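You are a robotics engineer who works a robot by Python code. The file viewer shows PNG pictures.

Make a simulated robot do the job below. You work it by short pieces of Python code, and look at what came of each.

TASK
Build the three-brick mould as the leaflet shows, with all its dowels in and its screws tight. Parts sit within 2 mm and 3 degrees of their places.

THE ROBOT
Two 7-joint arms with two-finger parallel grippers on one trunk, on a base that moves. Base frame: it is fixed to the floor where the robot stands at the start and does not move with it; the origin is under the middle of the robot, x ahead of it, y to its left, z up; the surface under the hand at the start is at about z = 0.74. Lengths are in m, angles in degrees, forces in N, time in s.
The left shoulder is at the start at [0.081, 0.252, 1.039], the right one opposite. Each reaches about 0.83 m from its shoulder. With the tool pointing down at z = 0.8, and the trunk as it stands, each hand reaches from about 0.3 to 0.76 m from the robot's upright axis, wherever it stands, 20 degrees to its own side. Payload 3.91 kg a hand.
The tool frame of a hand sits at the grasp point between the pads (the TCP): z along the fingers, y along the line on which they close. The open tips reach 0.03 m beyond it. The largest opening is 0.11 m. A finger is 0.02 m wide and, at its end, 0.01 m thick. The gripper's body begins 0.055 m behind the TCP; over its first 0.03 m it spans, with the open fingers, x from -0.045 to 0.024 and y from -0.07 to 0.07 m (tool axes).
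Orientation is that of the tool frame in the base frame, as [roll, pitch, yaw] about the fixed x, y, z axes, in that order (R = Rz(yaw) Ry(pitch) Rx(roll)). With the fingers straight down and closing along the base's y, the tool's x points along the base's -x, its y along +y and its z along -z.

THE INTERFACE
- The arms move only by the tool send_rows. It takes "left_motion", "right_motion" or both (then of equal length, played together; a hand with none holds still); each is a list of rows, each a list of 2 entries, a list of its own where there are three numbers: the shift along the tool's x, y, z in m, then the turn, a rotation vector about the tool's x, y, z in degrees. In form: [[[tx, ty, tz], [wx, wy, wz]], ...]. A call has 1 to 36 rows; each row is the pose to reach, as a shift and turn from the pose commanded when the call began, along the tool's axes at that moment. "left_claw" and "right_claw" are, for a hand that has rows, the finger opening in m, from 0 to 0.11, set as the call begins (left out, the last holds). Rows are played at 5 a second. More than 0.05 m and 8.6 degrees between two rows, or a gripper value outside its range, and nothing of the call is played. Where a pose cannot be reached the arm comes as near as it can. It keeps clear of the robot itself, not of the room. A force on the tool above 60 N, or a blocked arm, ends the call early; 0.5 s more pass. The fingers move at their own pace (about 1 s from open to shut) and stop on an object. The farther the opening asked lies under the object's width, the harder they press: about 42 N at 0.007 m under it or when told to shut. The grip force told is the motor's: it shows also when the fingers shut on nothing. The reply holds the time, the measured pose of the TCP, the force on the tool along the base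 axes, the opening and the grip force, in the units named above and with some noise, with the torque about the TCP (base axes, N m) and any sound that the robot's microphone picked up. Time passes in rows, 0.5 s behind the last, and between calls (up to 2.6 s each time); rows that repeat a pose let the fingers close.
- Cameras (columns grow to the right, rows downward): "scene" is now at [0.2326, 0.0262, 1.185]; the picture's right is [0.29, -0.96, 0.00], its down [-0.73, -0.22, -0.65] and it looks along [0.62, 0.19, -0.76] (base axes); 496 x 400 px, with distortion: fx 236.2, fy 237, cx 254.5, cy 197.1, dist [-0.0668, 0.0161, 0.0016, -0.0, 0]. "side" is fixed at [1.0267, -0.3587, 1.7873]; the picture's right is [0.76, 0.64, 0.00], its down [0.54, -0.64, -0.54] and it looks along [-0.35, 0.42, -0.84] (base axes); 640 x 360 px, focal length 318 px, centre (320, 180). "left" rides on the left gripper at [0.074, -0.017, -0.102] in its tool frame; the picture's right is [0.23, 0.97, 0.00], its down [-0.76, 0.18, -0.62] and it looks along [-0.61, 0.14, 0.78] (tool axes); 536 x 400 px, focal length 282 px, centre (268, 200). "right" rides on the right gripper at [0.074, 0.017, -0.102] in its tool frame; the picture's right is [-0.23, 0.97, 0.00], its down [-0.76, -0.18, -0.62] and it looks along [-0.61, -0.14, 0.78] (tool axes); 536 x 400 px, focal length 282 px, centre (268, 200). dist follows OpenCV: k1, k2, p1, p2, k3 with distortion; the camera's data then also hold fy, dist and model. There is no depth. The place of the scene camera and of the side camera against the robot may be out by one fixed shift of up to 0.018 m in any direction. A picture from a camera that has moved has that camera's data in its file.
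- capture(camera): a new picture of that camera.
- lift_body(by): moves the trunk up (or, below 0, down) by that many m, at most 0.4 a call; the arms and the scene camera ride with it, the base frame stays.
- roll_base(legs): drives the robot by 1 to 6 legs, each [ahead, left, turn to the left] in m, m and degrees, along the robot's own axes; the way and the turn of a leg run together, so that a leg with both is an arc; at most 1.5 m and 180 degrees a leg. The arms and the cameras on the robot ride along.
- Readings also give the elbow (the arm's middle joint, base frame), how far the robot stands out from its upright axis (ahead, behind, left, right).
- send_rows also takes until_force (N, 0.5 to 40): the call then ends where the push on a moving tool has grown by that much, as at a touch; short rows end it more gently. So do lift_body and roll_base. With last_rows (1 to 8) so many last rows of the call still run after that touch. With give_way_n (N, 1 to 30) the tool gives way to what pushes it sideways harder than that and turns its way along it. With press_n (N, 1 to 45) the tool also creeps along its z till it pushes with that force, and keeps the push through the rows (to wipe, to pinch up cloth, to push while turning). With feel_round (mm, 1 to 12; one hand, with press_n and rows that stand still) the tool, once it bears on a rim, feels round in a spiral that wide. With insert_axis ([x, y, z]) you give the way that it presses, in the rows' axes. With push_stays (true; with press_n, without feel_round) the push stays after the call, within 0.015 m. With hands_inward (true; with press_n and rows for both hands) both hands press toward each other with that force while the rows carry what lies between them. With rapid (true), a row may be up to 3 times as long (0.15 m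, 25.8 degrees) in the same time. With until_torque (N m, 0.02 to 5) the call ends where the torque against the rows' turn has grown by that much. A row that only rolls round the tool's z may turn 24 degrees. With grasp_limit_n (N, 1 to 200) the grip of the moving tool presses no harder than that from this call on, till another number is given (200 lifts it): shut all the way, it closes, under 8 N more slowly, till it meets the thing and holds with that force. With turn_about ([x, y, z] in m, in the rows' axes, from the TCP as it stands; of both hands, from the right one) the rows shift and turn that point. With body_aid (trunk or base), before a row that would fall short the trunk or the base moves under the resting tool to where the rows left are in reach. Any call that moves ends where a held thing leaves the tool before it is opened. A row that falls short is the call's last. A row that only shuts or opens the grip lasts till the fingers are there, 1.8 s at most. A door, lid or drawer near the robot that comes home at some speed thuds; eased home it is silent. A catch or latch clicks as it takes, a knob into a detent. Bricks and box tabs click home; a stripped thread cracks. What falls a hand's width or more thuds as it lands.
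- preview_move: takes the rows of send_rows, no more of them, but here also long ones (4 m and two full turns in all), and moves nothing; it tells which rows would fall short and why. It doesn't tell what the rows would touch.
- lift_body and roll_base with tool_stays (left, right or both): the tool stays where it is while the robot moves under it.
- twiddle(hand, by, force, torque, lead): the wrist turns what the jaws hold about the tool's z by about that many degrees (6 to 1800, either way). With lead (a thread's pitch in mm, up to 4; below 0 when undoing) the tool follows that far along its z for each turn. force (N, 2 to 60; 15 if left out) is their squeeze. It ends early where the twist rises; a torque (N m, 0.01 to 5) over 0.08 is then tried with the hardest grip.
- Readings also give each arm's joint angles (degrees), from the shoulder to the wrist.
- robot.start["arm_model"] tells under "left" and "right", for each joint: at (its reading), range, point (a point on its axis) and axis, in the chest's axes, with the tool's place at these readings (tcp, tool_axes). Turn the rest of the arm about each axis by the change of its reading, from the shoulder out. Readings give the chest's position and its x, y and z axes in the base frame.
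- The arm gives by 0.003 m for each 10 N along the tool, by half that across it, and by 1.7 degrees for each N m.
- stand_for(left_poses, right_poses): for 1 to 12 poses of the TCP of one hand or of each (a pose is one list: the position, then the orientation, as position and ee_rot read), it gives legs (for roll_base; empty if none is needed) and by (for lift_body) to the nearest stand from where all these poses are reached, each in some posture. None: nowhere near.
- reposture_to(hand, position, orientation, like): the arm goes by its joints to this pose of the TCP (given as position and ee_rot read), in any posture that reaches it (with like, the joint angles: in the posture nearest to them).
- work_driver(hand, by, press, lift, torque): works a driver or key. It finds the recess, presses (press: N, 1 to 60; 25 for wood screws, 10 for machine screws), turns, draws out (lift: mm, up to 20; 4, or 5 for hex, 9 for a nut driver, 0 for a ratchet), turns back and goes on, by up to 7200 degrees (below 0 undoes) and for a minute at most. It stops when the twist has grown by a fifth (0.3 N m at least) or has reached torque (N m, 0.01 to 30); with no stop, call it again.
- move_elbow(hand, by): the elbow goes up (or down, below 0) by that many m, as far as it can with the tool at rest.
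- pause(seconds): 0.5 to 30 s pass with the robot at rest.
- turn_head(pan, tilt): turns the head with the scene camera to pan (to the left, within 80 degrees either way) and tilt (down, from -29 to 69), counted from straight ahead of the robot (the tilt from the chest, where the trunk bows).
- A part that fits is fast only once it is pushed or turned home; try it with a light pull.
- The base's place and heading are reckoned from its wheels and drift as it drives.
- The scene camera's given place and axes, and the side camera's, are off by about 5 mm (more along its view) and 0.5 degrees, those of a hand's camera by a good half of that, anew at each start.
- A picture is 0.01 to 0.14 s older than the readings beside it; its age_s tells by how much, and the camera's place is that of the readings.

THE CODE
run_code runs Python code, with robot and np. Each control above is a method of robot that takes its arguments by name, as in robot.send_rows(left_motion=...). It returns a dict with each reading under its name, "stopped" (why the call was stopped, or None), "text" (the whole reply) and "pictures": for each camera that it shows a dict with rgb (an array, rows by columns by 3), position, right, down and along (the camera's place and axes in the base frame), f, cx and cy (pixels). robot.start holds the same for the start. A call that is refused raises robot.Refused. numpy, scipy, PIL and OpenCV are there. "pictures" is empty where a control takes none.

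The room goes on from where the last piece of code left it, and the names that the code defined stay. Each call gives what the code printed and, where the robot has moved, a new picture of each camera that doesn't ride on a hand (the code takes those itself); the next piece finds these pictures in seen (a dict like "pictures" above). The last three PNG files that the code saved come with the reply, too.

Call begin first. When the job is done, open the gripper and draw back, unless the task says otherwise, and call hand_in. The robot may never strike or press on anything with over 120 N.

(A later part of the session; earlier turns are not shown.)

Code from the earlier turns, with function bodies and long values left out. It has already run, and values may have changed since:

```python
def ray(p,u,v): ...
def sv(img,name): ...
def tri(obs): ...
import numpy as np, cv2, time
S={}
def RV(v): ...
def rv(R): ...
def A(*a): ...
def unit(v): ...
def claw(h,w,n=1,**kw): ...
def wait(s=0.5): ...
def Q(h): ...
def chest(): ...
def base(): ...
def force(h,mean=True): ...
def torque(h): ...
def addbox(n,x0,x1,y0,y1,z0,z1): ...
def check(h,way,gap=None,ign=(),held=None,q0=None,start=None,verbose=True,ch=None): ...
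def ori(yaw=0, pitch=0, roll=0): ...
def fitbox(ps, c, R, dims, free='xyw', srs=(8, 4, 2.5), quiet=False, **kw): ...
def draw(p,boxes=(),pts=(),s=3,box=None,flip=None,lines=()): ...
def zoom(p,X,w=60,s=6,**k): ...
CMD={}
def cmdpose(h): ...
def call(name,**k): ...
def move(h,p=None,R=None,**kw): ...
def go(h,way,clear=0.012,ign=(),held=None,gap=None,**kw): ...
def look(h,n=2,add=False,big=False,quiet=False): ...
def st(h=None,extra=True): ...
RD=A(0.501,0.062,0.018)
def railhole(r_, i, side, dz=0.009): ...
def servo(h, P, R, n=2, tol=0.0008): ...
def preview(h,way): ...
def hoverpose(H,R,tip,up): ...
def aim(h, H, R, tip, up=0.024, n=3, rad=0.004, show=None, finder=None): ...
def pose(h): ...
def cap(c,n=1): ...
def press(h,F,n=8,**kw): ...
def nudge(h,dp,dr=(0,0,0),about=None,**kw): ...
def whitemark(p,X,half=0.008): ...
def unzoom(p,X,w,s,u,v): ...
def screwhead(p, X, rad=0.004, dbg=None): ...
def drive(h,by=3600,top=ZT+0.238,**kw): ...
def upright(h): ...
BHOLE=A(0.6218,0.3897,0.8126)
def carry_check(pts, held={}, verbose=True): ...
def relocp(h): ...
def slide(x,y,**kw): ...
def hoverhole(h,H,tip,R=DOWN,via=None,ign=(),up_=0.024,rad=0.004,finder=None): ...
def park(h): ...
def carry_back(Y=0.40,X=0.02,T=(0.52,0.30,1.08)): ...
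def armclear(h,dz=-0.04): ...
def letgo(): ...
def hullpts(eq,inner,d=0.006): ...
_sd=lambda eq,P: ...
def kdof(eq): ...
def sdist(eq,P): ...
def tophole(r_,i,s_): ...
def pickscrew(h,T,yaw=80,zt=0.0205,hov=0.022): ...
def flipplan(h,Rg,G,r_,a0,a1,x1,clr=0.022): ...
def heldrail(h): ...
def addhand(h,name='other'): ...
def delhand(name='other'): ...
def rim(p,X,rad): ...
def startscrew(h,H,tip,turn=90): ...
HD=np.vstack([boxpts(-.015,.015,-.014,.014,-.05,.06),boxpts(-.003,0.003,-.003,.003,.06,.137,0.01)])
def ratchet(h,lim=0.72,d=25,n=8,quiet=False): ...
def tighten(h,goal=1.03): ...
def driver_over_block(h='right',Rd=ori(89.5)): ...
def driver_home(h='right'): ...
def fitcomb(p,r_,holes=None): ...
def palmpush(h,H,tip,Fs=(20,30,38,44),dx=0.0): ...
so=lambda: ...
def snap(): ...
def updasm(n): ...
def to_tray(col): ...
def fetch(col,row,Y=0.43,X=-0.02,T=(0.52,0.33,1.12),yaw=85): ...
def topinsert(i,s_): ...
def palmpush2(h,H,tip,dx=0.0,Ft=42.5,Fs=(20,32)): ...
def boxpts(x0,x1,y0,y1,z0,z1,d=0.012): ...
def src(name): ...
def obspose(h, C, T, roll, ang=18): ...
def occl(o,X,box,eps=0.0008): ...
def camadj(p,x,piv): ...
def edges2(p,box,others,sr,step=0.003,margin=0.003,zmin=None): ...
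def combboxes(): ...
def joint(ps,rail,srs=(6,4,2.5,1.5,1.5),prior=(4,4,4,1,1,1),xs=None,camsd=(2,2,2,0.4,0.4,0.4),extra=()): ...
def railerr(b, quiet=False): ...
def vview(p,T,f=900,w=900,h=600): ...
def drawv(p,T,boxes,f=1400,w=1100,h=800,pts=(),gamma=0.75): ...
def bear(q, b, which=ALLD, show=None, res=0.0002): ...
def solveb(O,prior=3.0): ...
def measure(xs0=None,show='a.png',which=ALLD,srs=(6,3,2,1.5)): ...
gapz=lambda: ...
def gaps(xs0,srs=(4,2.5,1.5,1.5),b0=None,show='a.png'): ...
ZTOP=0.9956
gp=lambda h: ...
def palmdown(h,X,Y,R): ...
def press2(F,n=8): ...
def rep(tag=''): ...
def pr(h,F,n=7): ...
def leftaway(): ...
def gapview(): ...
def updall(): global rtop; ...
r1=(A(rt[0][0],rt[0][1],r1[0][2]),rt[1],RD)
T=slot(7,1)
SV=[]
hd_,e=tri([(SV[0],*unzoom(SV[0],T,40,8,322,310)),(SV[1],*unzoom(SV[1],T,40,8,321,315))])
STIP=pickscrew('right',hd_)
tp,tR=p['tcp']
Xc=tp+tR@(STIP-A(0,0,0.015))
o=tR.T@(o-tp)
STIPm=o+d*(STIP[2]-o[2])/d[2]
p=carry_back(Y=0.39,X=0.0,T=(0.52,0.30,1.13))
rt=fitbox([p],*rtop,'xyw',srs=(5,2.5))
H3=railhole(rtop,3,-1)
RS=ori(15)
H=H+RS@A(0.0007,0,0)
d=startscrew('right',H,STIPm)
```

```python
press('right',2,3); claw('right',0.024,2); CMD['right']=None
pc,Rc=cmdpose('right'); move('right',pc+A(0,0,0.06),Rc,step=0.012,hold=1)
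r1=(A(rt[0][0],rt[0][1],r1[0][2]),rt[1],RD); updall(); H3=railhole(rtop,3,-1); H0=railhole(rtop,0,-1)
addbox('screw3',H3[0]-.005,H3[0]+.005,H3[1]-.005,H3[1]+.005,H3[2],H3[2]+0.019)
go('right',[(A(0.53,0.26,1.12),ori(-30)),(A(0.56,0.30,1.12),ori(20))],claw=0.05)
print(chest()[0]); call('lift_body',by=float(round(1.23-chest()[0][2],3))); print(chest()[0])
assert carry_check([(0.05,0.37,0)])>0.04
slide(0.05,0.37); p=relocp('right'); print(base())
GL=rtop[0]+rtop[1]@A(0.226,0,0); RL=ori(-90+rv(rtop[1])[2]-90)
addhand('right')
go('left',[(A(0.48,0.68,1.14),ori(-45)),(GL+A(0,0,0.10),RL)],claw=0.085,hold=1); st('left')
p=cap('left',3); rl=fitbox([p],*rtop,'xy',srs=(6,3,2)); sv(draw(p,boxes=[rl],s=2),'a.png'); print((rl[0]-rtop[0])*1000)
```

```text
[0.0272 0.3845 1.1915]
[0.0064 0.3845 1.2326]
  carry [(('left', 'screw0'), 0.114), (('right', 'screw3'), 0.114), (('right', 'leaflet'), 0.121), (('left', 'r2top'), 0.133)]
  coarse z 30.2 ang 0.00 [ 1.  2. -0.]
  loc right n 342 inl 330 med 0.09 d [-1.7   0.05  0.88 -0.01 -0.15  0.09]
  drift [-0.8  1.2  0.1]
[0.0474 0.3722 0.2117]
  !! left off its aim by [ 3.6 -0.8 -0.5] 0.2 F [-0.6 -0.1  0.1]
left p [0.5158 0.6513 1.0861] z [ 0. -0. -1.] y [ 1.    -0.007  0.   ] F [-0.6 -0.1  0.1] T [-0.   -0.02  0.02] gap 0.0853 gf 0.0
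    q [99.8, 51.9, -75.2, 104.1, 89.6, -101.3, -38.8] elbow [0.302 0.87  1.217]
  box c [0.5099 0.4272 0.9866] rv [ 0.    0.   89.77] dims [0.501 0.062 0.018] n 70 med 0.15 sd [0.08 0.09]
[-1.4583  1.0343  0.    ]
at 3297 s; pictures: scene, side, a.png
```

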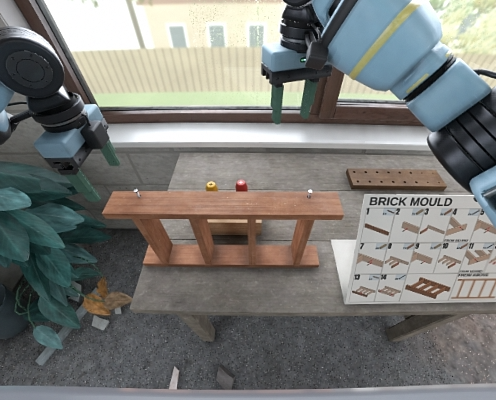

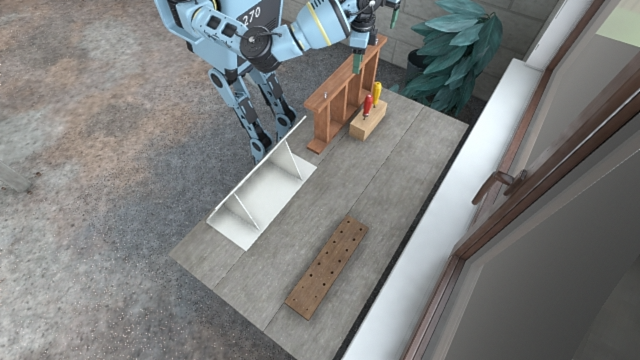

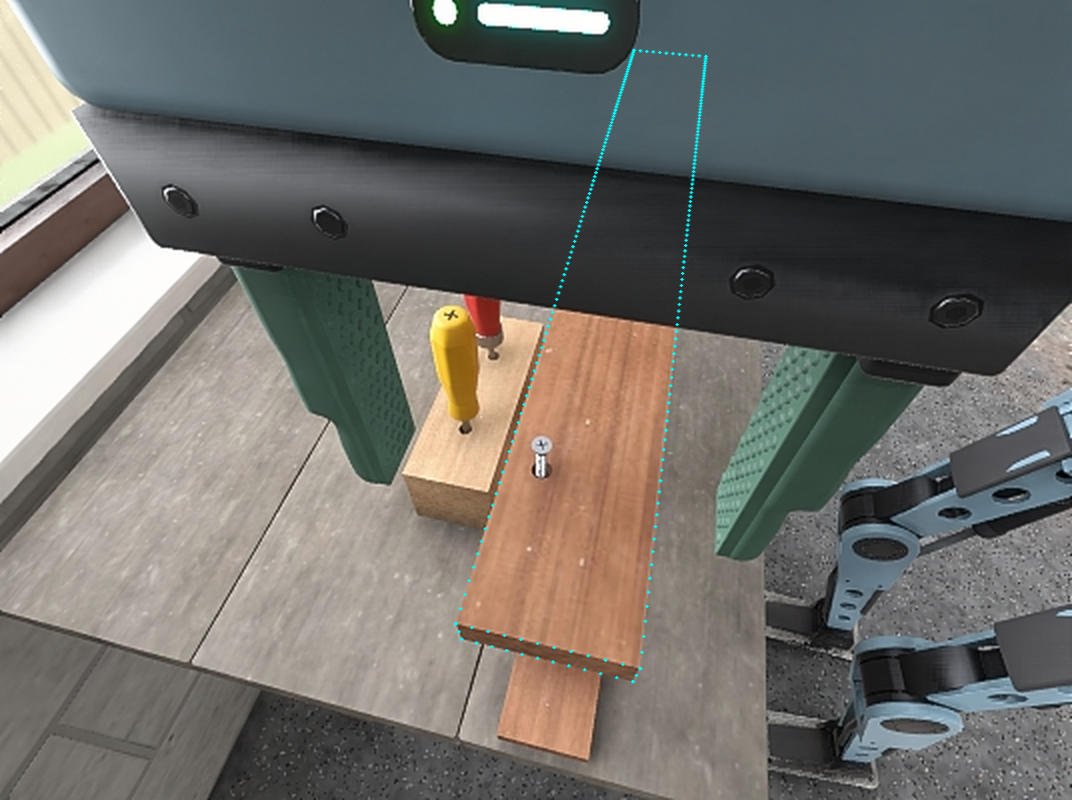

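```python
def centre_on_rail(h,G,R,dz):
    pc,Rc=cmdpose(h); move(h,A(pc[0],pc[1],G[2]+dz),R,step=0.01,hold=2)
    p=cap(h,3); rl=fitbox([p],*rtop,'x',srs=(8,4,2),quiet=True,internal=False); tp=p['tcp'][0]
    e=(rl[0]+rl[1]@A((rtop[1].T@(tp-rtop[0]))[0],0,0)-tp)[0]; print('  off across',round(e*1000,1)); nudge(h,A(e,0,0),hold=1); return p
centre_on_rail('left',GL,RL,0.055); centre_on_rail('left',GL,RL,0.045)
pc,Rc=cmdpose('left'); r=move('left',A(pc[0],pc[1],GL[2]),Rc,step=0.005,until_force=3,hold=1); st('left',False)
assert not r['stopped']
claw('left',0.0,3); st('left',False)
nudge('left',A(0,0,-0.0015),hold=3); st('left',False)
delhand(); addhand('left')
Rd=ori(89.5); DTOPP=A(0.6218,0.3905,0.9357)
go('right',[(A(0.58,0.30,1.10),ori(40)),(A(0.622,0.37,1.07),Rd),(A(0.622,0.39,1.0),Rd)],claw=0.05,hold=1); st('right')
p=look('right',3); m=whitemark(p,DTOPP); print(m)
sv(zoom(p,DTOPP-A(0,0,0.03),70,5,pts=[DTOPP,m,BHOLE]),'a.png')
print(check('right',[(A(0.622,0.391,0.8835),Rd)],ign=('drivers',)))
```

```text
off across -2.7
  off across -0.9
left p [0.5114 0.6518 0.9872] z [ 0. -0. -1.] y [ 1.    -0.003  0.   ] F [-1.  -0.3  0.5] T [ 0.   -0.01  0.  ] gap 0.0853 gf 0.0
left p [0.5113 0.6518 0.9872] z [ 0. -0. -1.] y [ 1.    -0.003  0.   ] F [0.1 0.1 0.3] T [ 0.03  0.03 -0.03] gap 0.0617 gf 42.3
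left p [0.5113 0.6518 0.9873] z [ 0. -0. -1.] y [ 1.    -0.003  0.   ] F [-0.   0.4  2.7] T [-0.03  0.03 -0.03] gap 0.0617 gf 41.5
right p [0.6219 0.3908 1.0011] z [ 0.005 -0.    -1.   ] y [-1.     0.007 -0.005] F [-0.4 -0.4  0.7] T [-0.04 -0.02  0.  ] gap 0.0505 gf 0.0
    q [97.9, -2.6, -82.6, 49.9, 79.4, -91.2, -37.5] elbow [0.41  0.169 1.19 ]
  loc right n 148 inl 145 med 0.06 d [-0.83 -0.95 -0.32 -0.06 -0.08  0.01]
[0.6263 0.393  0.9357]
  check right ikfail 0 q [ 88.  -7. -87.  38.  75. -80. -43.] [('r2top/body', 0.007), ('p2/body', 0.007), ('r2top/arm', 0.03), ('p2/arm', 0.033)]
(np.float64(0.007470374018590298), 0, array([ 88.0356,  -6.8537, -86.7122,  38.4543,  75.2669, -80.1381, -43.165 ]))
at 3308 s; pictures: scene, side, a.png
```

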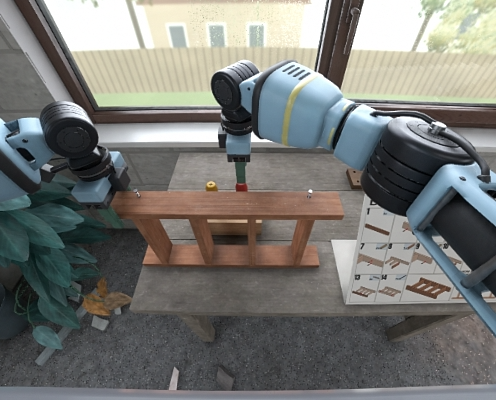

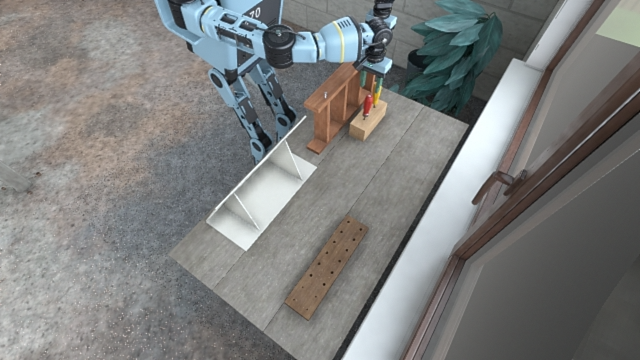

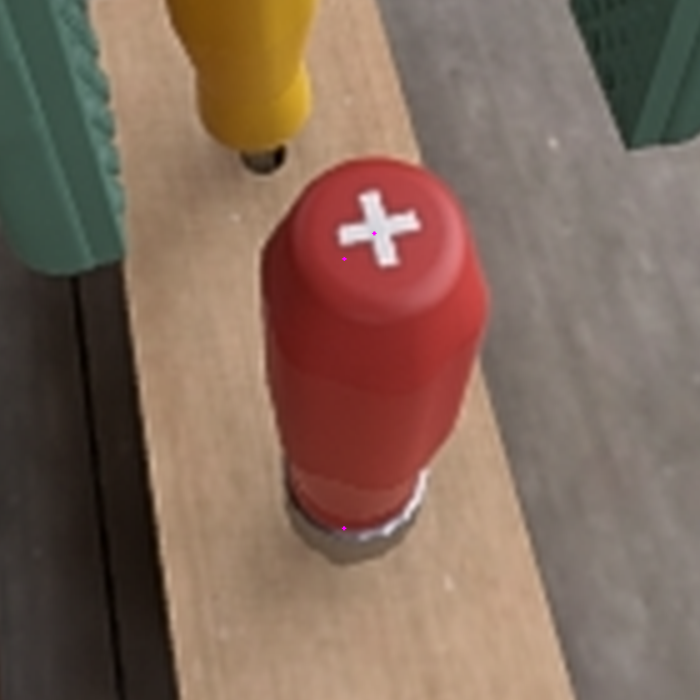

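```python
ax=unit(A(0.0049,0.0036,0.189)); Rd=RV(np.degrees(np.cross(A(0,0,1),ax)))@ori(89.5); Pg=A(0.6254,0.3923,0.8835)
print(preview('right',[(Pg-Rd[:,2]*0.10,Rd),(Pg,Rd)])); print(check('right',[(Pg-Rd[:,2]*0.10,Rd),(Pg,Rd)],ign=('drivers',)))
move('right',Pg-Rd[:,2]*0.10,Rd,step=0.01,hold=1)
servo('right',Pg-Rd[:,2]*0.10,Rd,n=2)
pc,Rc=cmdpose('right'); r=move('right',pc+Rd[:,2]*0.10,Rc,step=0.006,until_force=4); st('right',False); st('left',False)
p=look('right',2); print(p.get('tcpt')); sv(p['rgb'][::-1,::-1],'b.png')
assert not r['stopped']
claw('right',0,2); wait(0.5); st('right',False); DRG3=(cmdpose('right'),pose('right'))
pc,Rc=cmdpose('right'); r=move('right',pc-Rd[:,2]*0.10,Rc,step=0.006,hold=2); st('right',False)
p=cap('right',3); tp,tR=p['tcp']; DT0=A(0,0,0.1371)
sv(zoom(p,tp+tR@DT0,30,12,pts=[tp+tR@DT0,tp+tR@A(0,0,0.12),tp+tR@A(0,0,0.10)]),'a.png'); pdr=p
```

```text
every row is in reach
  check right ikfail 0 q [ 88. -11. -87.  30.  76. -81. -47.] [('p2/body', 0.012), ('r2top/body', 0.013), ('block/fing', 0.035), ('r2top/arm', 0.036)]
(np.float64(0.012474741857936511), 0, array([ 88.4624, -10.8487, -86.6065,  30.294 ,  76.2694, -81.1143, -47.3264]))
  servo err [-0.8  2.1 -1.9] [-0.24 -0.03 -0.05] 142
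  servo err [-0.8  0.5 -0.4] [0.22 0.06 0.02] 145
right p [0.6257 0.3932 0.8829] z [-0.026 -0.024 -0.999] y [-1.     0.009  0.026] F [ 0.3 -0.3  0.1] T [-0.   -0.02 -0.01] gap 0.0505 gf 0.0
left p [0.5113 0.6518 0.9869] z [-0.005  0.    -1.   ] y [ 1.    -0.003 -0.005] F [-0.7  0.5  2.2] T [0.09 0.03 0.07] gap 0.0617 gf 42.1
  loc right n 102 inl 101 med 0.05 d [-1.88 -1.79  0.53 -0.05 -0.15 -0.07]
(array([0.6259, 0.3924, 0.8833]), array([[-0.0087, -0.9997, -0.025 ],
       [-0.9997,  0.0093, -0.0245],
       [ 0.0247,  0.0248, -0.9994]]))
right p [0.6254 0.3932 0.8832] z [-0.028 -0.024 -0.999] y [-1.     0.009  0.028] F [-1.9  0.4  0.3] T [-0.01  0.11  0.  ] gap 0.0267 gf 41.9
right p [0.6289 0.3962 0.9832] z [-0.026 -0.026 -0.999] y [-1.     0.011  0.026] F [-0.1 -0.9 -0.9] T [ 0.    0.   -0.01] gap 0.0267 gf 41.8
at 3319 s; pictures: scene, side, b.png, a.png
```

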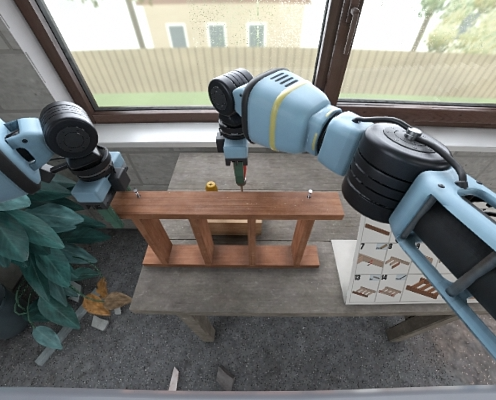

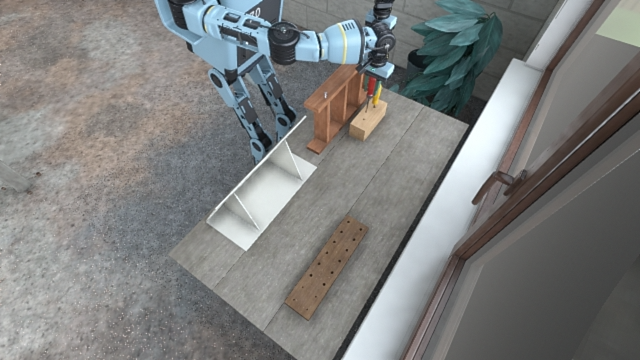

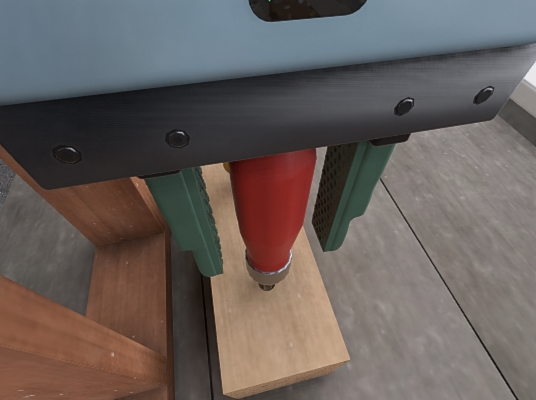

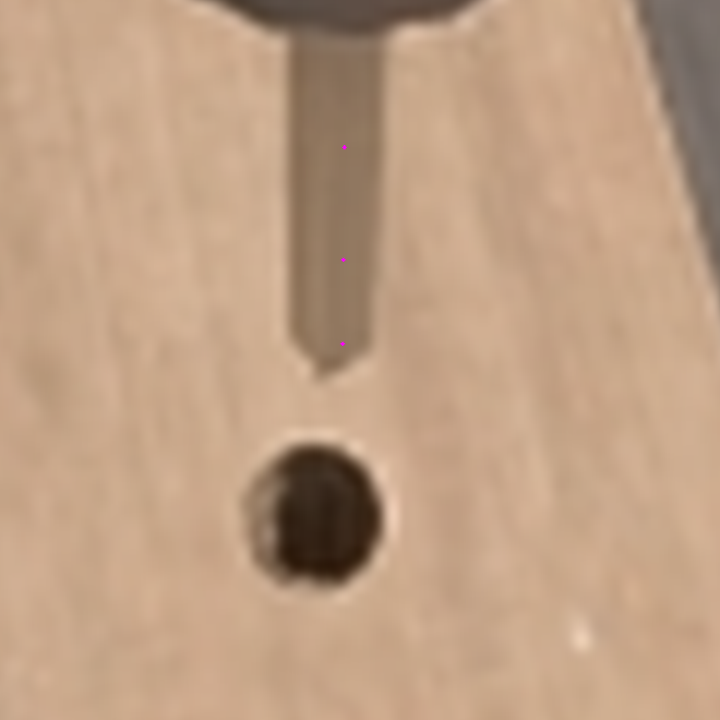

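```python
tp,tR=pdr['tcp']; o,d=ray(pdr,*unzoom(pdr,tp+tR@DT0,30,12,329,346)); o=tR.T@(o-tp); d=tR.T@d; DTIP=o+d*(0.1371-o[2])/d[2]; print(DTIP)
SH=H3+A(0,0,0.0185); Rs=ori(70); Ph=hoverpose(SH,Rs,DTIP,0.035)
pc,Rc=cmdpose('right')
go('right',[(A(pc[0],pc[1],1.10),Rc),(A(0.615,0.37,1.185),Rc)],held=HD,ign=('drivers',),clear=0.008)
go('right',[(A(0.56,0.29,1.195),Rs),(Ph+A(0,0,0.008),Rs),(Ph,Rs)],held=HD,clear=0.008,hold=1); st('right')
e,SH=aim('right',SH,Rs,DTIP,n=2,finder=screwhead,show='a.png')
nudge('right',A(e[0],e[1],0),hold=1); e,SH=aim('right',SH,Rs,DTIP,n=2,finder=screwhead,show='a.png')
pc,Rc=cmdpose('right'); move('right',A(pc[0]+e[0]*0.8,pc[1]+e[1]*0.8,SH[2]+DTIP[2]+0.006),Rc,step=0.006,hold=2); st('right',False)
sc=cap('scene',5); sv(drawv(sc,SH,[],f=5000,w=600,h=600),'b.png')
```

```text
[-0.      0.0009  0.1371]
right p [0.5264 0.2408 1.1855] z [-0.003  0.003 -1.   ] y [-0.941  0.339  0.003] F [ 0.1  0.3 -1.2] T [-0.   -0.03  0.01] gap 0.0267 gf 42.3
    q [118.6, 29.9, -84.2, 92.4, 103.1, -101.9, -5.4] elbow [ 0.375 -0.018  1.305]
  hole [0.5265 0.2422 1.0141] d 8.7 q 0.90 hole-tip [ -0.5   0.4 -33.3] tilt [-0.19 -0.13 -0.19]
  hole [0.5263 0.2422 1.0141] d 8.7 q 0.90 hole-tip [ -0.6   0.6 -31.7] tilt [-0.18 -0.12 -0.25]
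  hole [0.5267 0.2426 1.0141] d 8.7 q 0.90 hole-tip [ -0.3  -0.2 -32.1] tilt [-0.27 -0.07 -0.2 ]
  hole [0.5266 0.2409 1.0141] d 8.7 q 0.89 hole-tip [  0.1  -0.6 -29.4] tilt [-0.21 -0.16 -0.24]
right p [0.5264 0.2402 1.1577] z [-0.002  0.004 -1.   ] y [-0.941  0.339  0.003] F [ 0.2  0.4 -1.2] T [ 0.   -0.01  0.  ] gap 0.0267 gf 42.5
at 3327 s; pictures: scene, side, a.png, b.png
```

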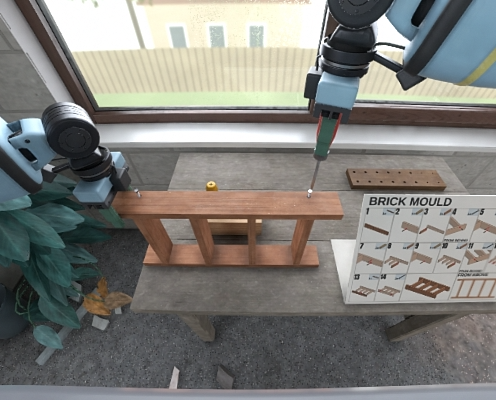

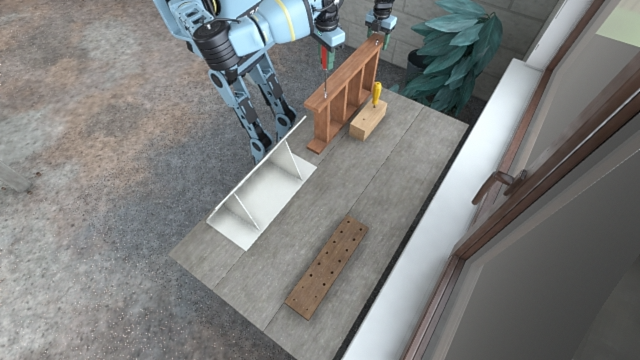

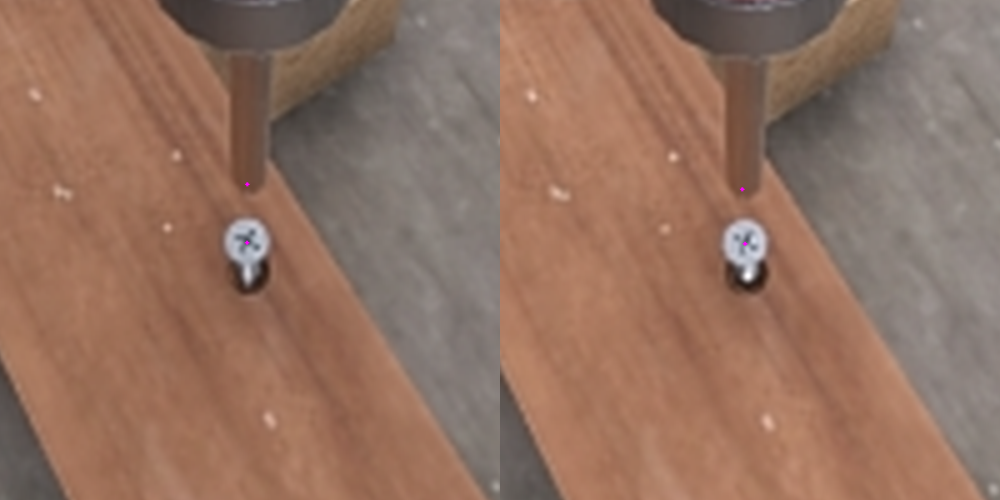

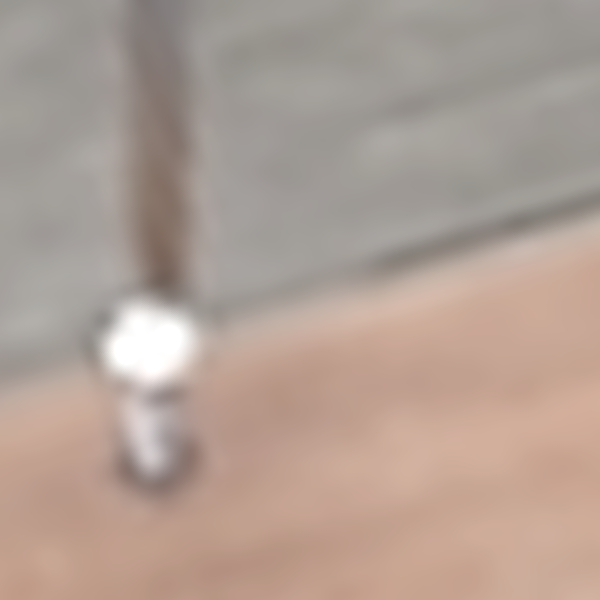

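```python
def stroke(h,deg,F=25,step=5,**kw):
    n=int(abs(deg)/step); rows=[[[0,0,0],[0,0,deg*k/n]] for k in range(1,n+1)]+[[[0,0,0],[0,0,deg]]]
    r=call('send_rows',**{h+'_motion':rows},press_n=F,turn_about=DTIP.tolist(),**kw); CMD[h]=None
    print('stroke',deg,r['stopped'],'Tz',torque(h)[2].round(2),'otherF',force('right' if h=='left' else 'left').round(1),'F',force(h).round(1),'q7',Q(h)[6],'tip',round((pose(h)[0][2]-DTIP[2]-ZTOP)*1000,1)); return r
nudge('right',A(0.0002,0.0005,0),hold=1)
r=drive('right',by=1100,torque=0.58,top=ZTOP)
```

```text
>> turned: 961.0
stopped: None wall 166 sim 55
left p [0.5121 0.6506 0.9858] z [-0.002  0.    -1.   ] y [ 1.    -0.003 -0.002] F [-0.4 -0.8 -0.2] T [-0.07  0.02 -0.06] gap 0.0617 gf 42.0
    q [90.6, 52.7, -80.7, 104.7, 81.3, -90.3, -39.2] elbow [0.294 0.874 1.179]
right p [0.526  0.24   1.1437] z [ 0.     0.004 -1.   ] y [0.896 0.443 0.002] F [0.7 0.6 4.9] T [0.12 0.03 0.01] gap 0.0269 gf 42.1
    q [96.4, 26.2, -60.3, 95.8, 84.7, -116.3, 130.4] elbow [0.39  0.    1.198]
tip above rail 11.0
at 3382 s; pictures: scene, side, a.png
```

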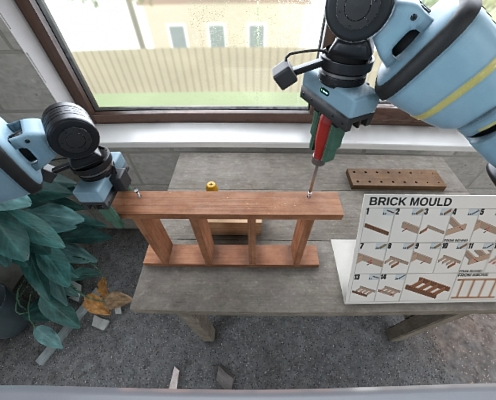

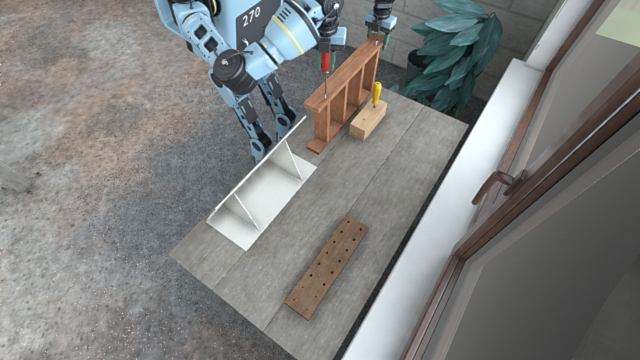

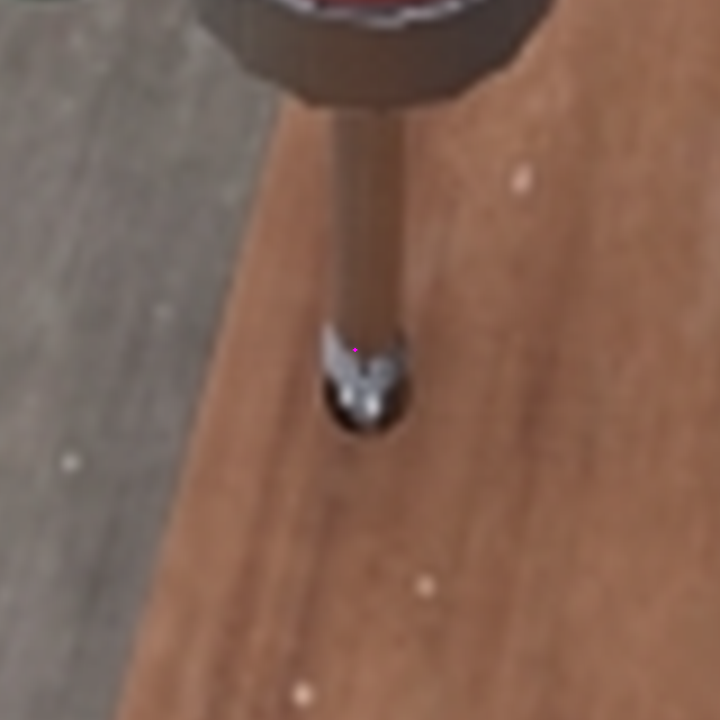

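```python
DTIP=A(0.0002,-0.0002,0.1371)
nudge('left',A(0,0,-0.001),hold=2); st('left',False)
upright('right'); r=drive('right',by=1100,torque=0.58,top=ZTOP)
```

```text
left p [0.5121 0.6506 0.9858] z [-0.002  0.    -1.   ] y [ 1.    -0.005 -0.002] F [ 0.2 -0.5  1. ] T [-0.07  0.09 -0.08] gap 0.0617 gf 42.1
  >> turned: 1097.0
stopped: None wall 155 sim 51
left p [0.5114 0.6508 0.9857] z [-0.    -0.002 -1.   ] y [ 1.    -0.003  0.   ] F [0.1 0.8 2.3] T [-0.12  0.01 -0.01] gap 0.0617 gf 42.0
    q [90.2, 52.8, -80.8, 104.7, 81.1, -89.9, -39.2] elbow [0.294 0.876 1.181]
right p [0.5248 0.2421 1.1368] z [-0.003  0.004 -1.   ] y [-0.199 -0.98  -0.003] F [ 0.3 -0.1  6.2] T [-0.04 -0.02 -0.03] gap 0.0269 gf 41.5
    q [96.4, 26.7, -62.0, 96.0, 85.0, -114.7, -101.8] elbow [ 0.388 -0.003  1.201]
tip above rail 4.1
at 3435 s; pictures: scene, side, a.png
```

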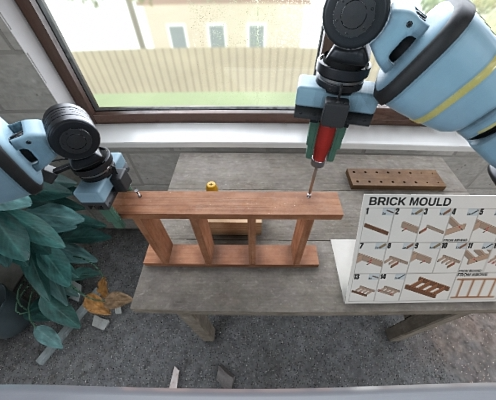

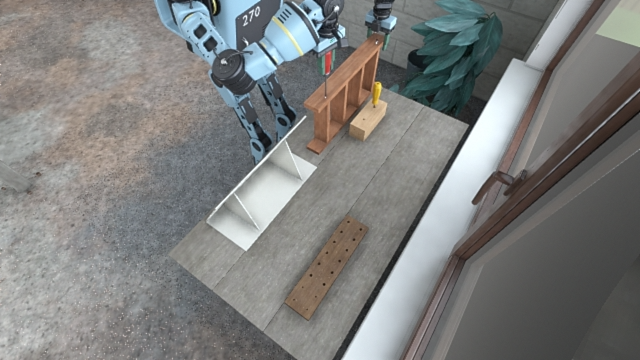

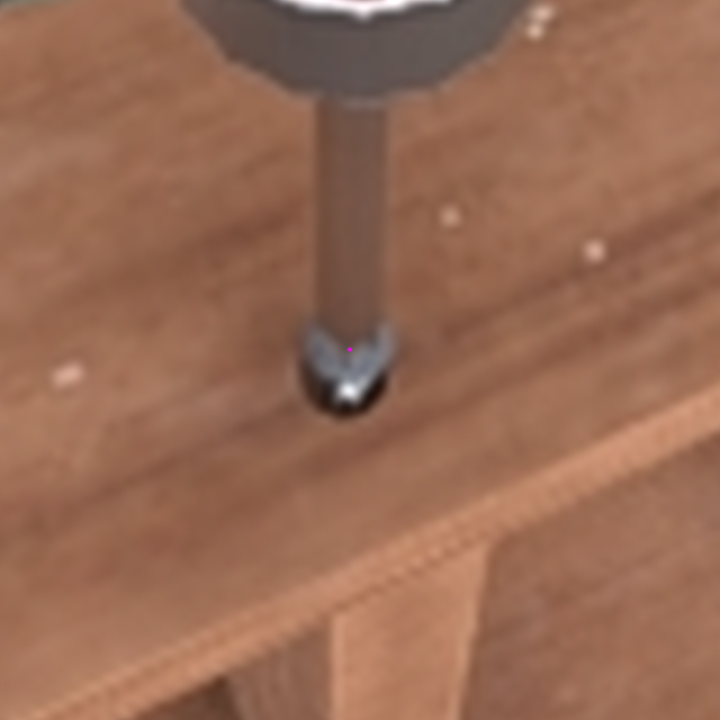

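```python
upright('right'); r=drive('right',by=700,torque=0.58,top=ZTOP)
```

```text
>> turned: 698.0
stopped: None wall 103 sim 29
left p [0.5113 0.6508 0.9853] z [-0.    -0.002 -1.   ] y [ 1.    -0.003  0.   ] F [-0.6 -1.7  0.4] T [-0.05 -0.06 -0.03] gap 0.0617 gf 42.3
    q [90.3, 52.8, -80.8, 104.8, 81.2, -89.9, -39.2] elbow [0.295 0.875 1.179]
right p [0.5244 0.2415 1.133 ] z [ 0.013  0.006 -1.   ] y [-0.505  0.863 -0.002] F [0.6 1.5 4.2] T [ 0.13 -0.13 -0.01] gap 0.0269 gf 41.6
    q [94.0, 26.1, -59.2, 97.3, 82.4, -116.3, 36.5] elbow [ 0.387 -0.     1.188]
tip above rail 0.3
at 3463 s; pictures: scene, side, a.png
```

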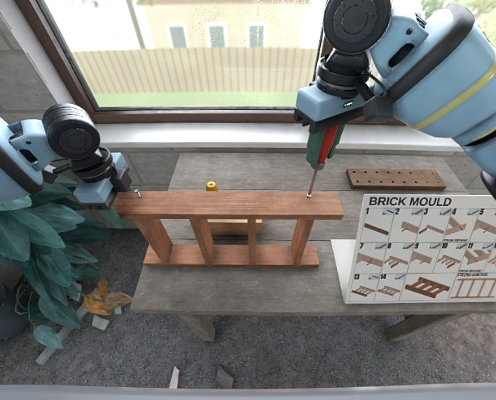

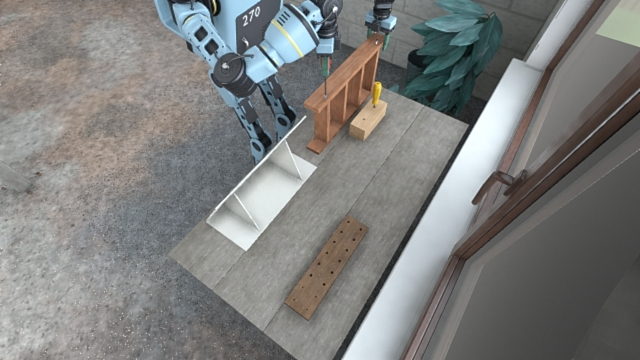

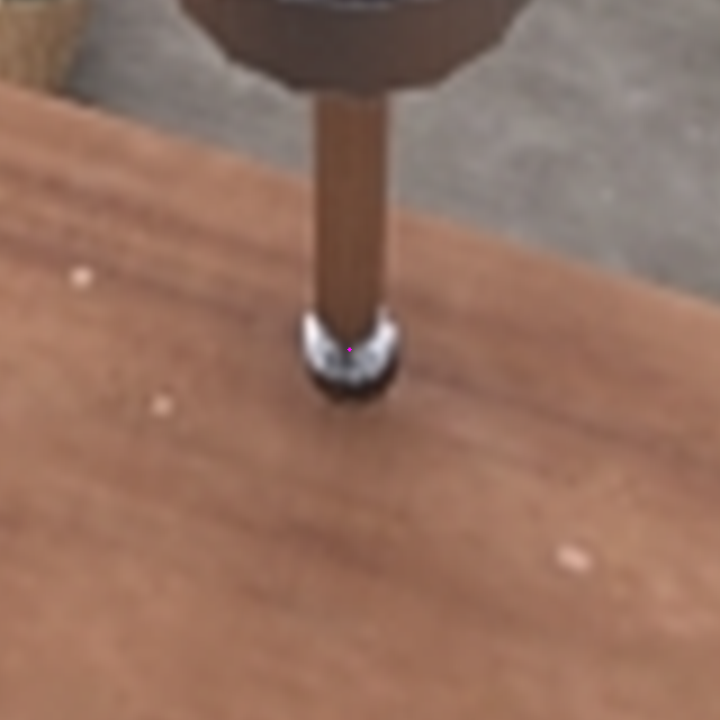

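```python
h='right'; upright(h); press(h,20,6); st(h,False)
for k in range(5):
    done=ratchet(h,lim=0.66,d=20,n=10)
    if done: break
p=cap(h,2); sv(zoom(p,p['tcp'][0]+p['tcp'][1]@DTIP,40,9),'a.png')
```

```text
right p [0.5273 0.2418 1.1335] z [ 0.001  0.005 -1.   ] y [-0.502  0.865  0.003] F [0.9 0.6 5.4] T [ 0.11 -0.2   0.02] gap 0.0269 gf 42.2
right p [0.5268 0.242  1.1334] z [ 0.001  0.002 -1.   ] y [-0.502  0.865  0.002] F [ 0.4  0.3 17.6] T [ 0.   -0.07  0.  ] gap 0.0269 gf 42.3
stroke -110 None Tz -0.01 otherF [ 2.7 -1.6  1.8] F [-0.1 -0.1 18.1] q7 -73.4 tip 0.7
stroke 20 None Tz 0.35 otherF [ 3.  -0.2  1.9] F [-0.2 -0.1 23. ] q7 -54.2 tip 0.7
stroke 20 None Tz 0.11 otherF [ 3.7 -1.   1. ] F [-1.   0.6 23.4] q7 -34.1 tip 1.3
stroke 20 None Tz 0.41 otherF [ 2.3 -1.2  1.7] F [ 0.8 -0.5 24.1] q7 -13.8 tip 0.9
stroke 20 None Tz 0.39 otherF [ 3.6 -0.7  0.8] F [-0.6  0.1 23.1] q7 5.9 tip -0.1
stroke 20 None Tz 0.36 otherF [ 3.2 -1.   1.4] F [-1.3  0.  25.1] q7 25.6 tip 0.3
stroke 20 None Tz 0.36 otherF [ 2.7 -1.   1.5] F [-0.9  0.1 22.5] q7 45.4 tip 0.2
stroke 20 None Tz 0.34 otherF [ 2.9 -0.7  1.5] F [-0.4  0.7 24.5] q7 65.5 tip -0.0
stroke 20 None Tz 0.4 otherF [ 2.4 -0.3  0.5] F [ 0.2  0.6 25.1] q7 85.0 tip -0.1
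stroke 20 None Tz 0.38 otherF [ 2.  -1.1  1.4] F [-0.2  0.2 22.5] q7 105.1 tip -0.2
stroke 20 None Tz 0.4 otherF [3.3 0.3 1.4] F [-1.5 -0.  24.6] q7 125.3 tip -0.6
stroke -110 None Tz 0.02 otherF [ 1.  -0.8  0.7] F [-0.1  1.  18.3] q7 16.2 tip -0.1
stroke -90.30000000000001 None Tz 0.04 otherF [ 1.5 -1.4  1.4] F [-0.3  0.2 19.9] q7 -73.6 tip 0.1
stroke 20 None Tz 0.4 otherF [ 2.5 -0.5  0.2] F [-0.5 -0.5 24.1] q7 -54.9 tip -0.0
stroke 20 None Tz 0.4 otherF [ 2.2 -2.   1.4] F [ 1.   0.7 24.3] q7 -34.6 tip -0.0
stroke 20 None Tz 0.37 otherF [ 2.3 -1.2 -0.2] F [ 0.  -0.4 26.1] q7 -14.7 tip -0.2
stroke 20 None Tz 0.37 otherF [ 1.9 -0.9  0.8] F [ 0.2 -0.  23.1] q7 5.0 tip -0.2
stroke 20 None Tz 0.39 otherF [ 2.7 -0.5  0.8] F [ 1.4  0.2 24.1] q7 25.1 tip 0.1
stroke 20 None Tz 0.4 otherF [ 1.6 -1.4  0.7] F [ 0.2 -0.  22.3] q7 45.2 tip -1.2
stroke 20 None Tz 0.4 otherF [ 1.  -0.9  0.6] F [ 0.5 -0.6 23.2] q7 65.0 tip -1.3
stroke 20 None Tz 0.12 otherF [ 3.9 -1.8  0.1] F [-0.4  0.1 26.7] q7 85.0 tip -0.9
stroke 20 None Tz 0.4 otherF [ 2.9 -1.3  0.2] F [-0.7  0.4 23.2] q7 105.0 tip -0.5
stroke 20 None Tz 0.42 otherF [ 2.9 -0.7 -0.2] F [-0.6 -0.6 24.5] q7 125.1 tip -2.1
stroke -110 None Tz 0.0 otherF [ 0.5 -2.   0.1] F [ 0.2  0.8 18.2] q7 16.0 tip -1.3
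stroke -90.1 None Tz 0.0 otherF [ 1.5 -0.9  0.4] F [-1.4  0.2 19.5] q7 -74.2 tip -0.7
stroke 20 None Tz 0.4 otherF [ 2.4 -0.6  0.7] F [ 0.3 -0.1 24.2] q7 -55.0 tip -0.8
stroke 20 None Tz 0.37 otherF [ 3.9 -1.1  0.5] F [-0.4 -0.5 25.4] q7 -35.2 tip -0.9
stroke 20 None Tz 0.41 otherF [ 2.4 -1.8  0.9] F [-0.5  0.5 24.9] q7 -15.3 tip -1.1
stroke 20 None Tz 0.36 otherF [ 1.9 -1.3  1. ] F [-1.3 -0.3 25.2] q7 5.0 tip -1.1
stroke 20 None Tz 0.4 otherF [1.9 0.1 0.7] F [-0.5 -0.9 22.7] q7 24.8 tip -1.0
stroke 20 None Tz 0.44 otherF [ 1.8 -1.2  0.8] F [-0.4 -0.3 24.6] q7 44.8 tip -1.1
stroke 20 None Tz 0.41 otherF [ 2.  -1.7  0.5] F [-0.7  0.8 24.5] q7 64.4 tip -1.2
stroke 20 None Tz 0.39 otherF [ 1.2 -0.4 -0.2] F [-0.3 -0.8 23.1] q7 84.9 tip -1.3
stroke 20 None Tz 0.41 otherF [ 2.4 -2.  -0.4] F [-1.1  0.3 25.9] q7 104.8 tip -1.8
stroke 20 None Tz 0.41 otherF [ 2.4 -1.8  0.4] F [ 0.1 -0.2 25. ] q7 124.8 tip -1.9
stroke -110 None Tz -0.02 otherF [ 2.  -1.4  0.2] F [-0.8  0.5 20.4] q7 15.8 tip -1.9
stroke -89.80000000000001 None Tz -0.01 otherF [ 0.5 -0.2  0. ] F [ 0.1  1.4 15.9] q7 -73.6 tip -1.9
stroke 20 None Tz 0.4 otherF [ 1.1 -1.1  0.1] F [-0.8 -0.5 23.7] q7 -54.7 tip -2.0
stroke 20 None Tz 0.43 otherF [ 1.6 -0.4  0.5] F [ 1.  -0.8 24.8] q7 -34.4 tip -2.4
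stroke 20 None Tz 0.44 otherF [ 1.7 -1.2  0.1] F [ 1.  -0.3 23.9] q7 -15.0 tip -2.7
stroke 20 None Tz 0.43 otherF [ 1.4 -0.7 -0.1] F [-0.  -0.9 24.3] q7 5.2 tip -2.7
stroke 20 None Tz 0.44 otherF [ 0.2 -1.2  0.8] F [ 0.5  1.1 22.7] q7 24.7 tip -1.9
stroke 20 None Tz 0.43 otherF [ 1.2 -0.4 -0.8] F [-1.   0.2 24.9] q7 44.6 tip -2.0
stroke 20 None Tz 0.44 otherF [ 1.2 -0.6  0.4] F [ 0.3 -0.3 25.2] q7 65.2 tip -2.2
stroke 20 None Tz 0.46 otherF [ 1.  -0.7  0.9] F [ 2.2 -0.4 22.2] q7 85.1 tip -2.3
stroke 20 None Tz 0.35 otherF [ 1.3 -0.8  0.4] F [ 0.2  0.3 22.5] q7 104.9 tip -2.9
stroke 20 None Tz 0.44 otherF [ 0.9 -0.3  1.5] F [ 0.7 -0.6 25.5] q7 124.9 tip -3.0
stroke -110 None Tz 0.02 otherF [ 2.3 -0.3  0.7] F [ 0.2  0.8 20.3] q7 16.2 tip -1.6
stroke -89.9 None Tz 0.07 otherF [1.6 0.3 0.1] F [ 0.6  0.7 18.3] q7 -73.6 tip -3.3
stroke 20 None Tz 0.46 otherF [ 1.5  0.3 -0.1] F [-0.   0.1 23.7] q7 -55.0 tip -3.3
stroke 20 None Tz 0.36 otherF [2.1 0.  0.7] F [-1.4 -0.8 25. ] q7 -34.5 tip -3.4
stroke 20 None Tz 0.42 otherF [ 1.8 -0.2 -0.2] F [-0.4 -1.  24.9] q7 -15.0 tip -1.8
stroke 20 None Tz 0.48 otherF [ 1.5 -1.3  0.3] F [-0.6 -1.4 24.9] q7 4.9 tip -2.0
stroke 20 None Tz 0.47 otherF [ 1.6 -0.1  0.4] F [ 1.1 -0.1 23.3] q7 24.9 tip -2.8
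stroke 20 None Tz 0.44 otherF [2.  0.7 0.6] F [ 0.   0.6 23.1] q7 44.7 tip -3.2
stroke 20 None Tz 0.49 otherF [ 2.  -0.4 -0.3] F [ 0.1 -0.7 22. ] q7 65.1 tip -3.8
stroke 20 None Tz 0.42 otherF [1.8 0.9 0.2] F [-0.  -0.5 22.8] q7 84.7 tip -2.7
stroke 20 None Tz 0.43 otherF [ 1.5 -1.  -0.2] F [-0.  -0.9 24.4] q7 105.1 tip -2.9
stroke 20 None Tz 0.5 otherF [ 1.  -0.4 -0.7] F [ 0.1 -0.6 23.8] q7 124.7 tip -3.0
at 3553 s; pictures: scene, side, a.png
```

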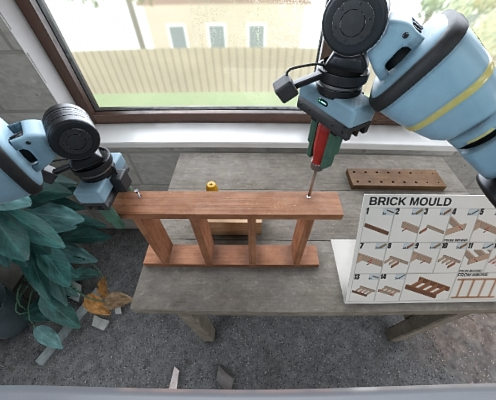

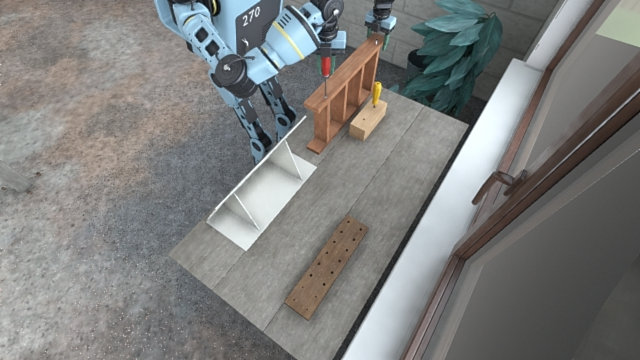

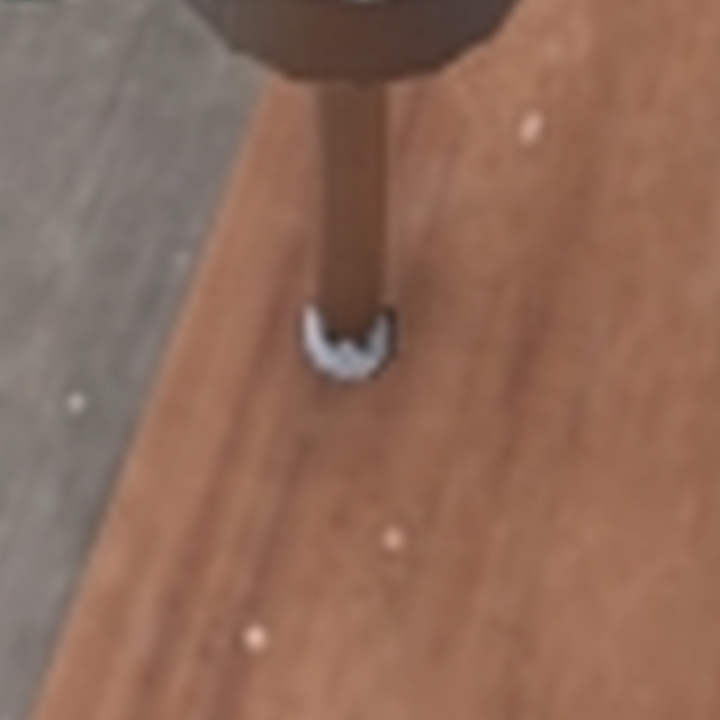

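```python
for k in range(2):
    done=ratchet(h,lim=0.66,d=20,n=10)
    if done: break
p=cap(h,2); sv(zoom(p,p['tcp'][0]+p['tcp'][1]@DTIP,40,9),'a.png'); print(done)
```

```text
stroke -110 None Tz 0.0 otherF [ 0.3  0.6 -0.5] F [-0.9 -0.2 17.9] q7 16.3 tip -2.9
stroke -89.69999999999999 None Tz 0.0 otherF [-0.2 -1.2  1.1] F [ 0.   0.  18.4] q7 -73.4 tip -3.0
stroke 20 None Tz 0.13 otherF [ 2.2 -1.1  1.6] F [-1.1 -0.  25.1] q7 -54.6 tip -4.3
stroke 20 None Tz 0.48 otherF [ 1.9 -0.4  1.2] F [-1.3 -1.5 25. ] q7 -34.8 tip -4.4
stroke 20 None Tz 0.15 otherF [ 1.1 -1.4  1.7] F [-0.2  0.2 23.7] q7 -14.5 tip -4.5
stroke 20 None Tz 0.44 otherF [ 1.7 -0.7 -0.2] F [-0.5 -1.2 24.2] q7 5.1 tip -4.5
stroke 20 None Tz 0.48 otherF [ 2.1 -1.2  0.2] F [ 0.3  0.7 24.8] q7 25.5 tip -4.7
stroke 20 None Tz 0.46 otherF [ 2.3 -1.1  0.3] F [ 0.3 -0.7 24.4] q7 45.4 tip -4.8
stroke 20 None Tz 0.44 otherF [ 1.4 -0.6  1. ] F [ 0.1 -0.6 24.8] q7 64.7 tip -5.2
stroke 20 None Tz 0.49 otherF [ 0.9 -0.6 -0.9] F [-0.2  0.6 23.3] q7 85.0 tip -5.3
stroke 20 None Tz 0.48 otherF [ 0.7 -0.3 -0.1] F [ 0.2 -0.4 23. ] q7 105.2 tip -5.4
stroke 20 None Tz 0.55 otherF [ 1.3 -1.2  0.6] F [-0.1  0.4 23.2] q7 124.9 tip -5.5
stroke -110 None Tz -0.01 otherF [ 0.4  0.1 -0.2] F [ 0.2  0.8 21.3] q7 16.7 tip -5.5
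stroke -89.9 None Tz 0.0 otherF [ 0.1 -0.9  0.6] F [ 0.7  0.3 19.2] q7 -73.5 tip -5.5
stroke 20 None Tz 0.84 otherF [1.4 0.2 1.2] F [ 0.3 -0.3 26.1] q7 -54.8 tip -5.1
True
at 3577 s; pictures: scene, side, a.png
```

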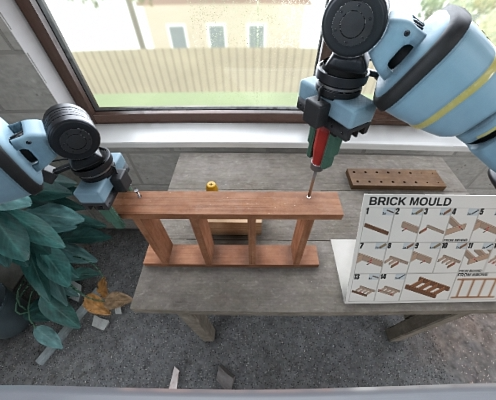

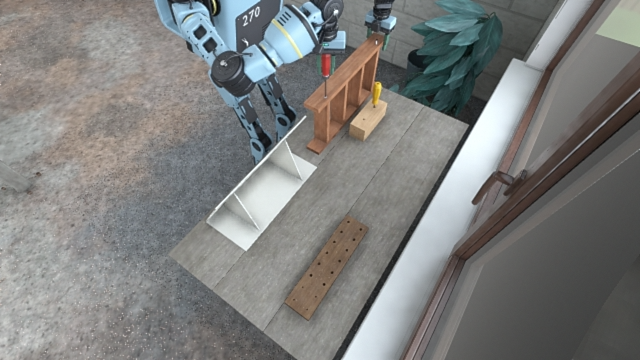

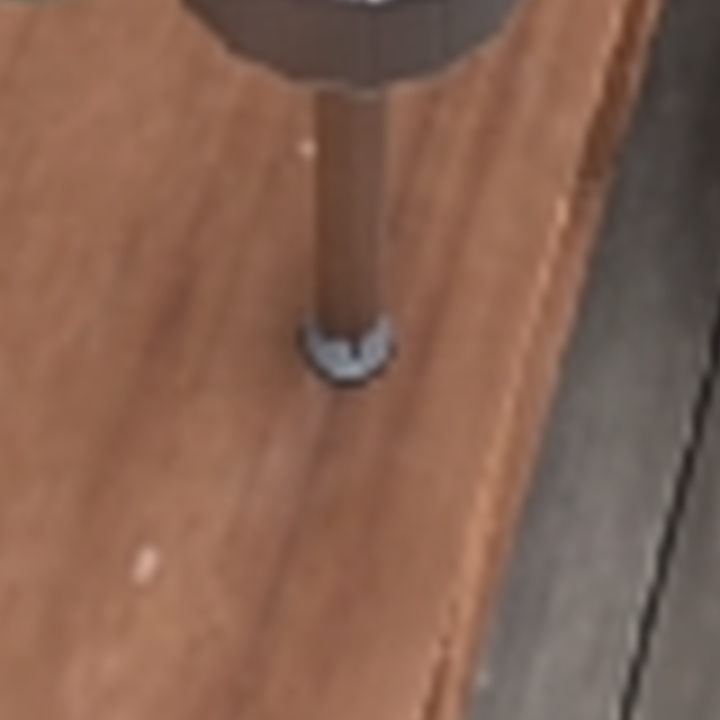

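```python
print('final torque',tighten(h,goal=1.0))
p=cap(h,3); X=A(SH[0],SH[1],ZTOP); tp,tR=p['tcp']; sv(zoom(p,X,40,9,pts=[tp+tR@DTIP]),'a.png'); print(S['text'][-600:])
```

```text
stroke 5 None Tz 0.59 otherF [ 0.9 -0.7  1.1] F [ 1.1  0.5 22.7] q7 -49.9 tip -5.1
stroke 5 None Tz 1.06 otherF [1.3 0.4 0.4] F [ 0.4 -0.8 25.3] q7 -44.9 tip -4.4
stroke -20 None Tz 0.01 otherF [-1.1 -0.   0.2] F [0.1 0.7 8.8] q7 -63.1 tip -5.3
right p [0.5263 0.2423 1.1686] z [-0.008 -0.002 -1.   ] y [-0.768 -0.64   0.007] F [ 0.3 -0.2 -1.3] T [-0.02 -0.02  0.01] gap 0.0266 gf 42.0
final torque 1.0599999999999958
: [0.2, -0.3, -1.3]
right_torque: [-0.02, -0.01, 0.01]
right_finger_gap: 0.0266
right_grip_force: 42.0
right_joint angles: [110.0, 29.0, -75.2, 93.7, 96.4, -107.2, -63.2]
right_elbow: [0.4508, -0.1777, 1.2621]
right joints allow a turn about the tool's z of: [240.0, -100.0]
trunk travel left (down, up): [-0.483, 0.032]
robot x, y, heading: [0.2461, 0.2923, -17.1]
stands out: [0.535, 0.28, 0.571, 0.46]
chest position: [0.256, 0.2894, 1.2337]
chest axes: [[0.9247, -0.2839, -0.2536], [0.2935, 0.956, 0.0], [0.2425, -0.0744, 0.9673]]
head pan, tilt: [0.0, 50.0]
stops so far: 4, the hardest at 114 N
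at 3583 s; pictures: scene, side, a.png
```

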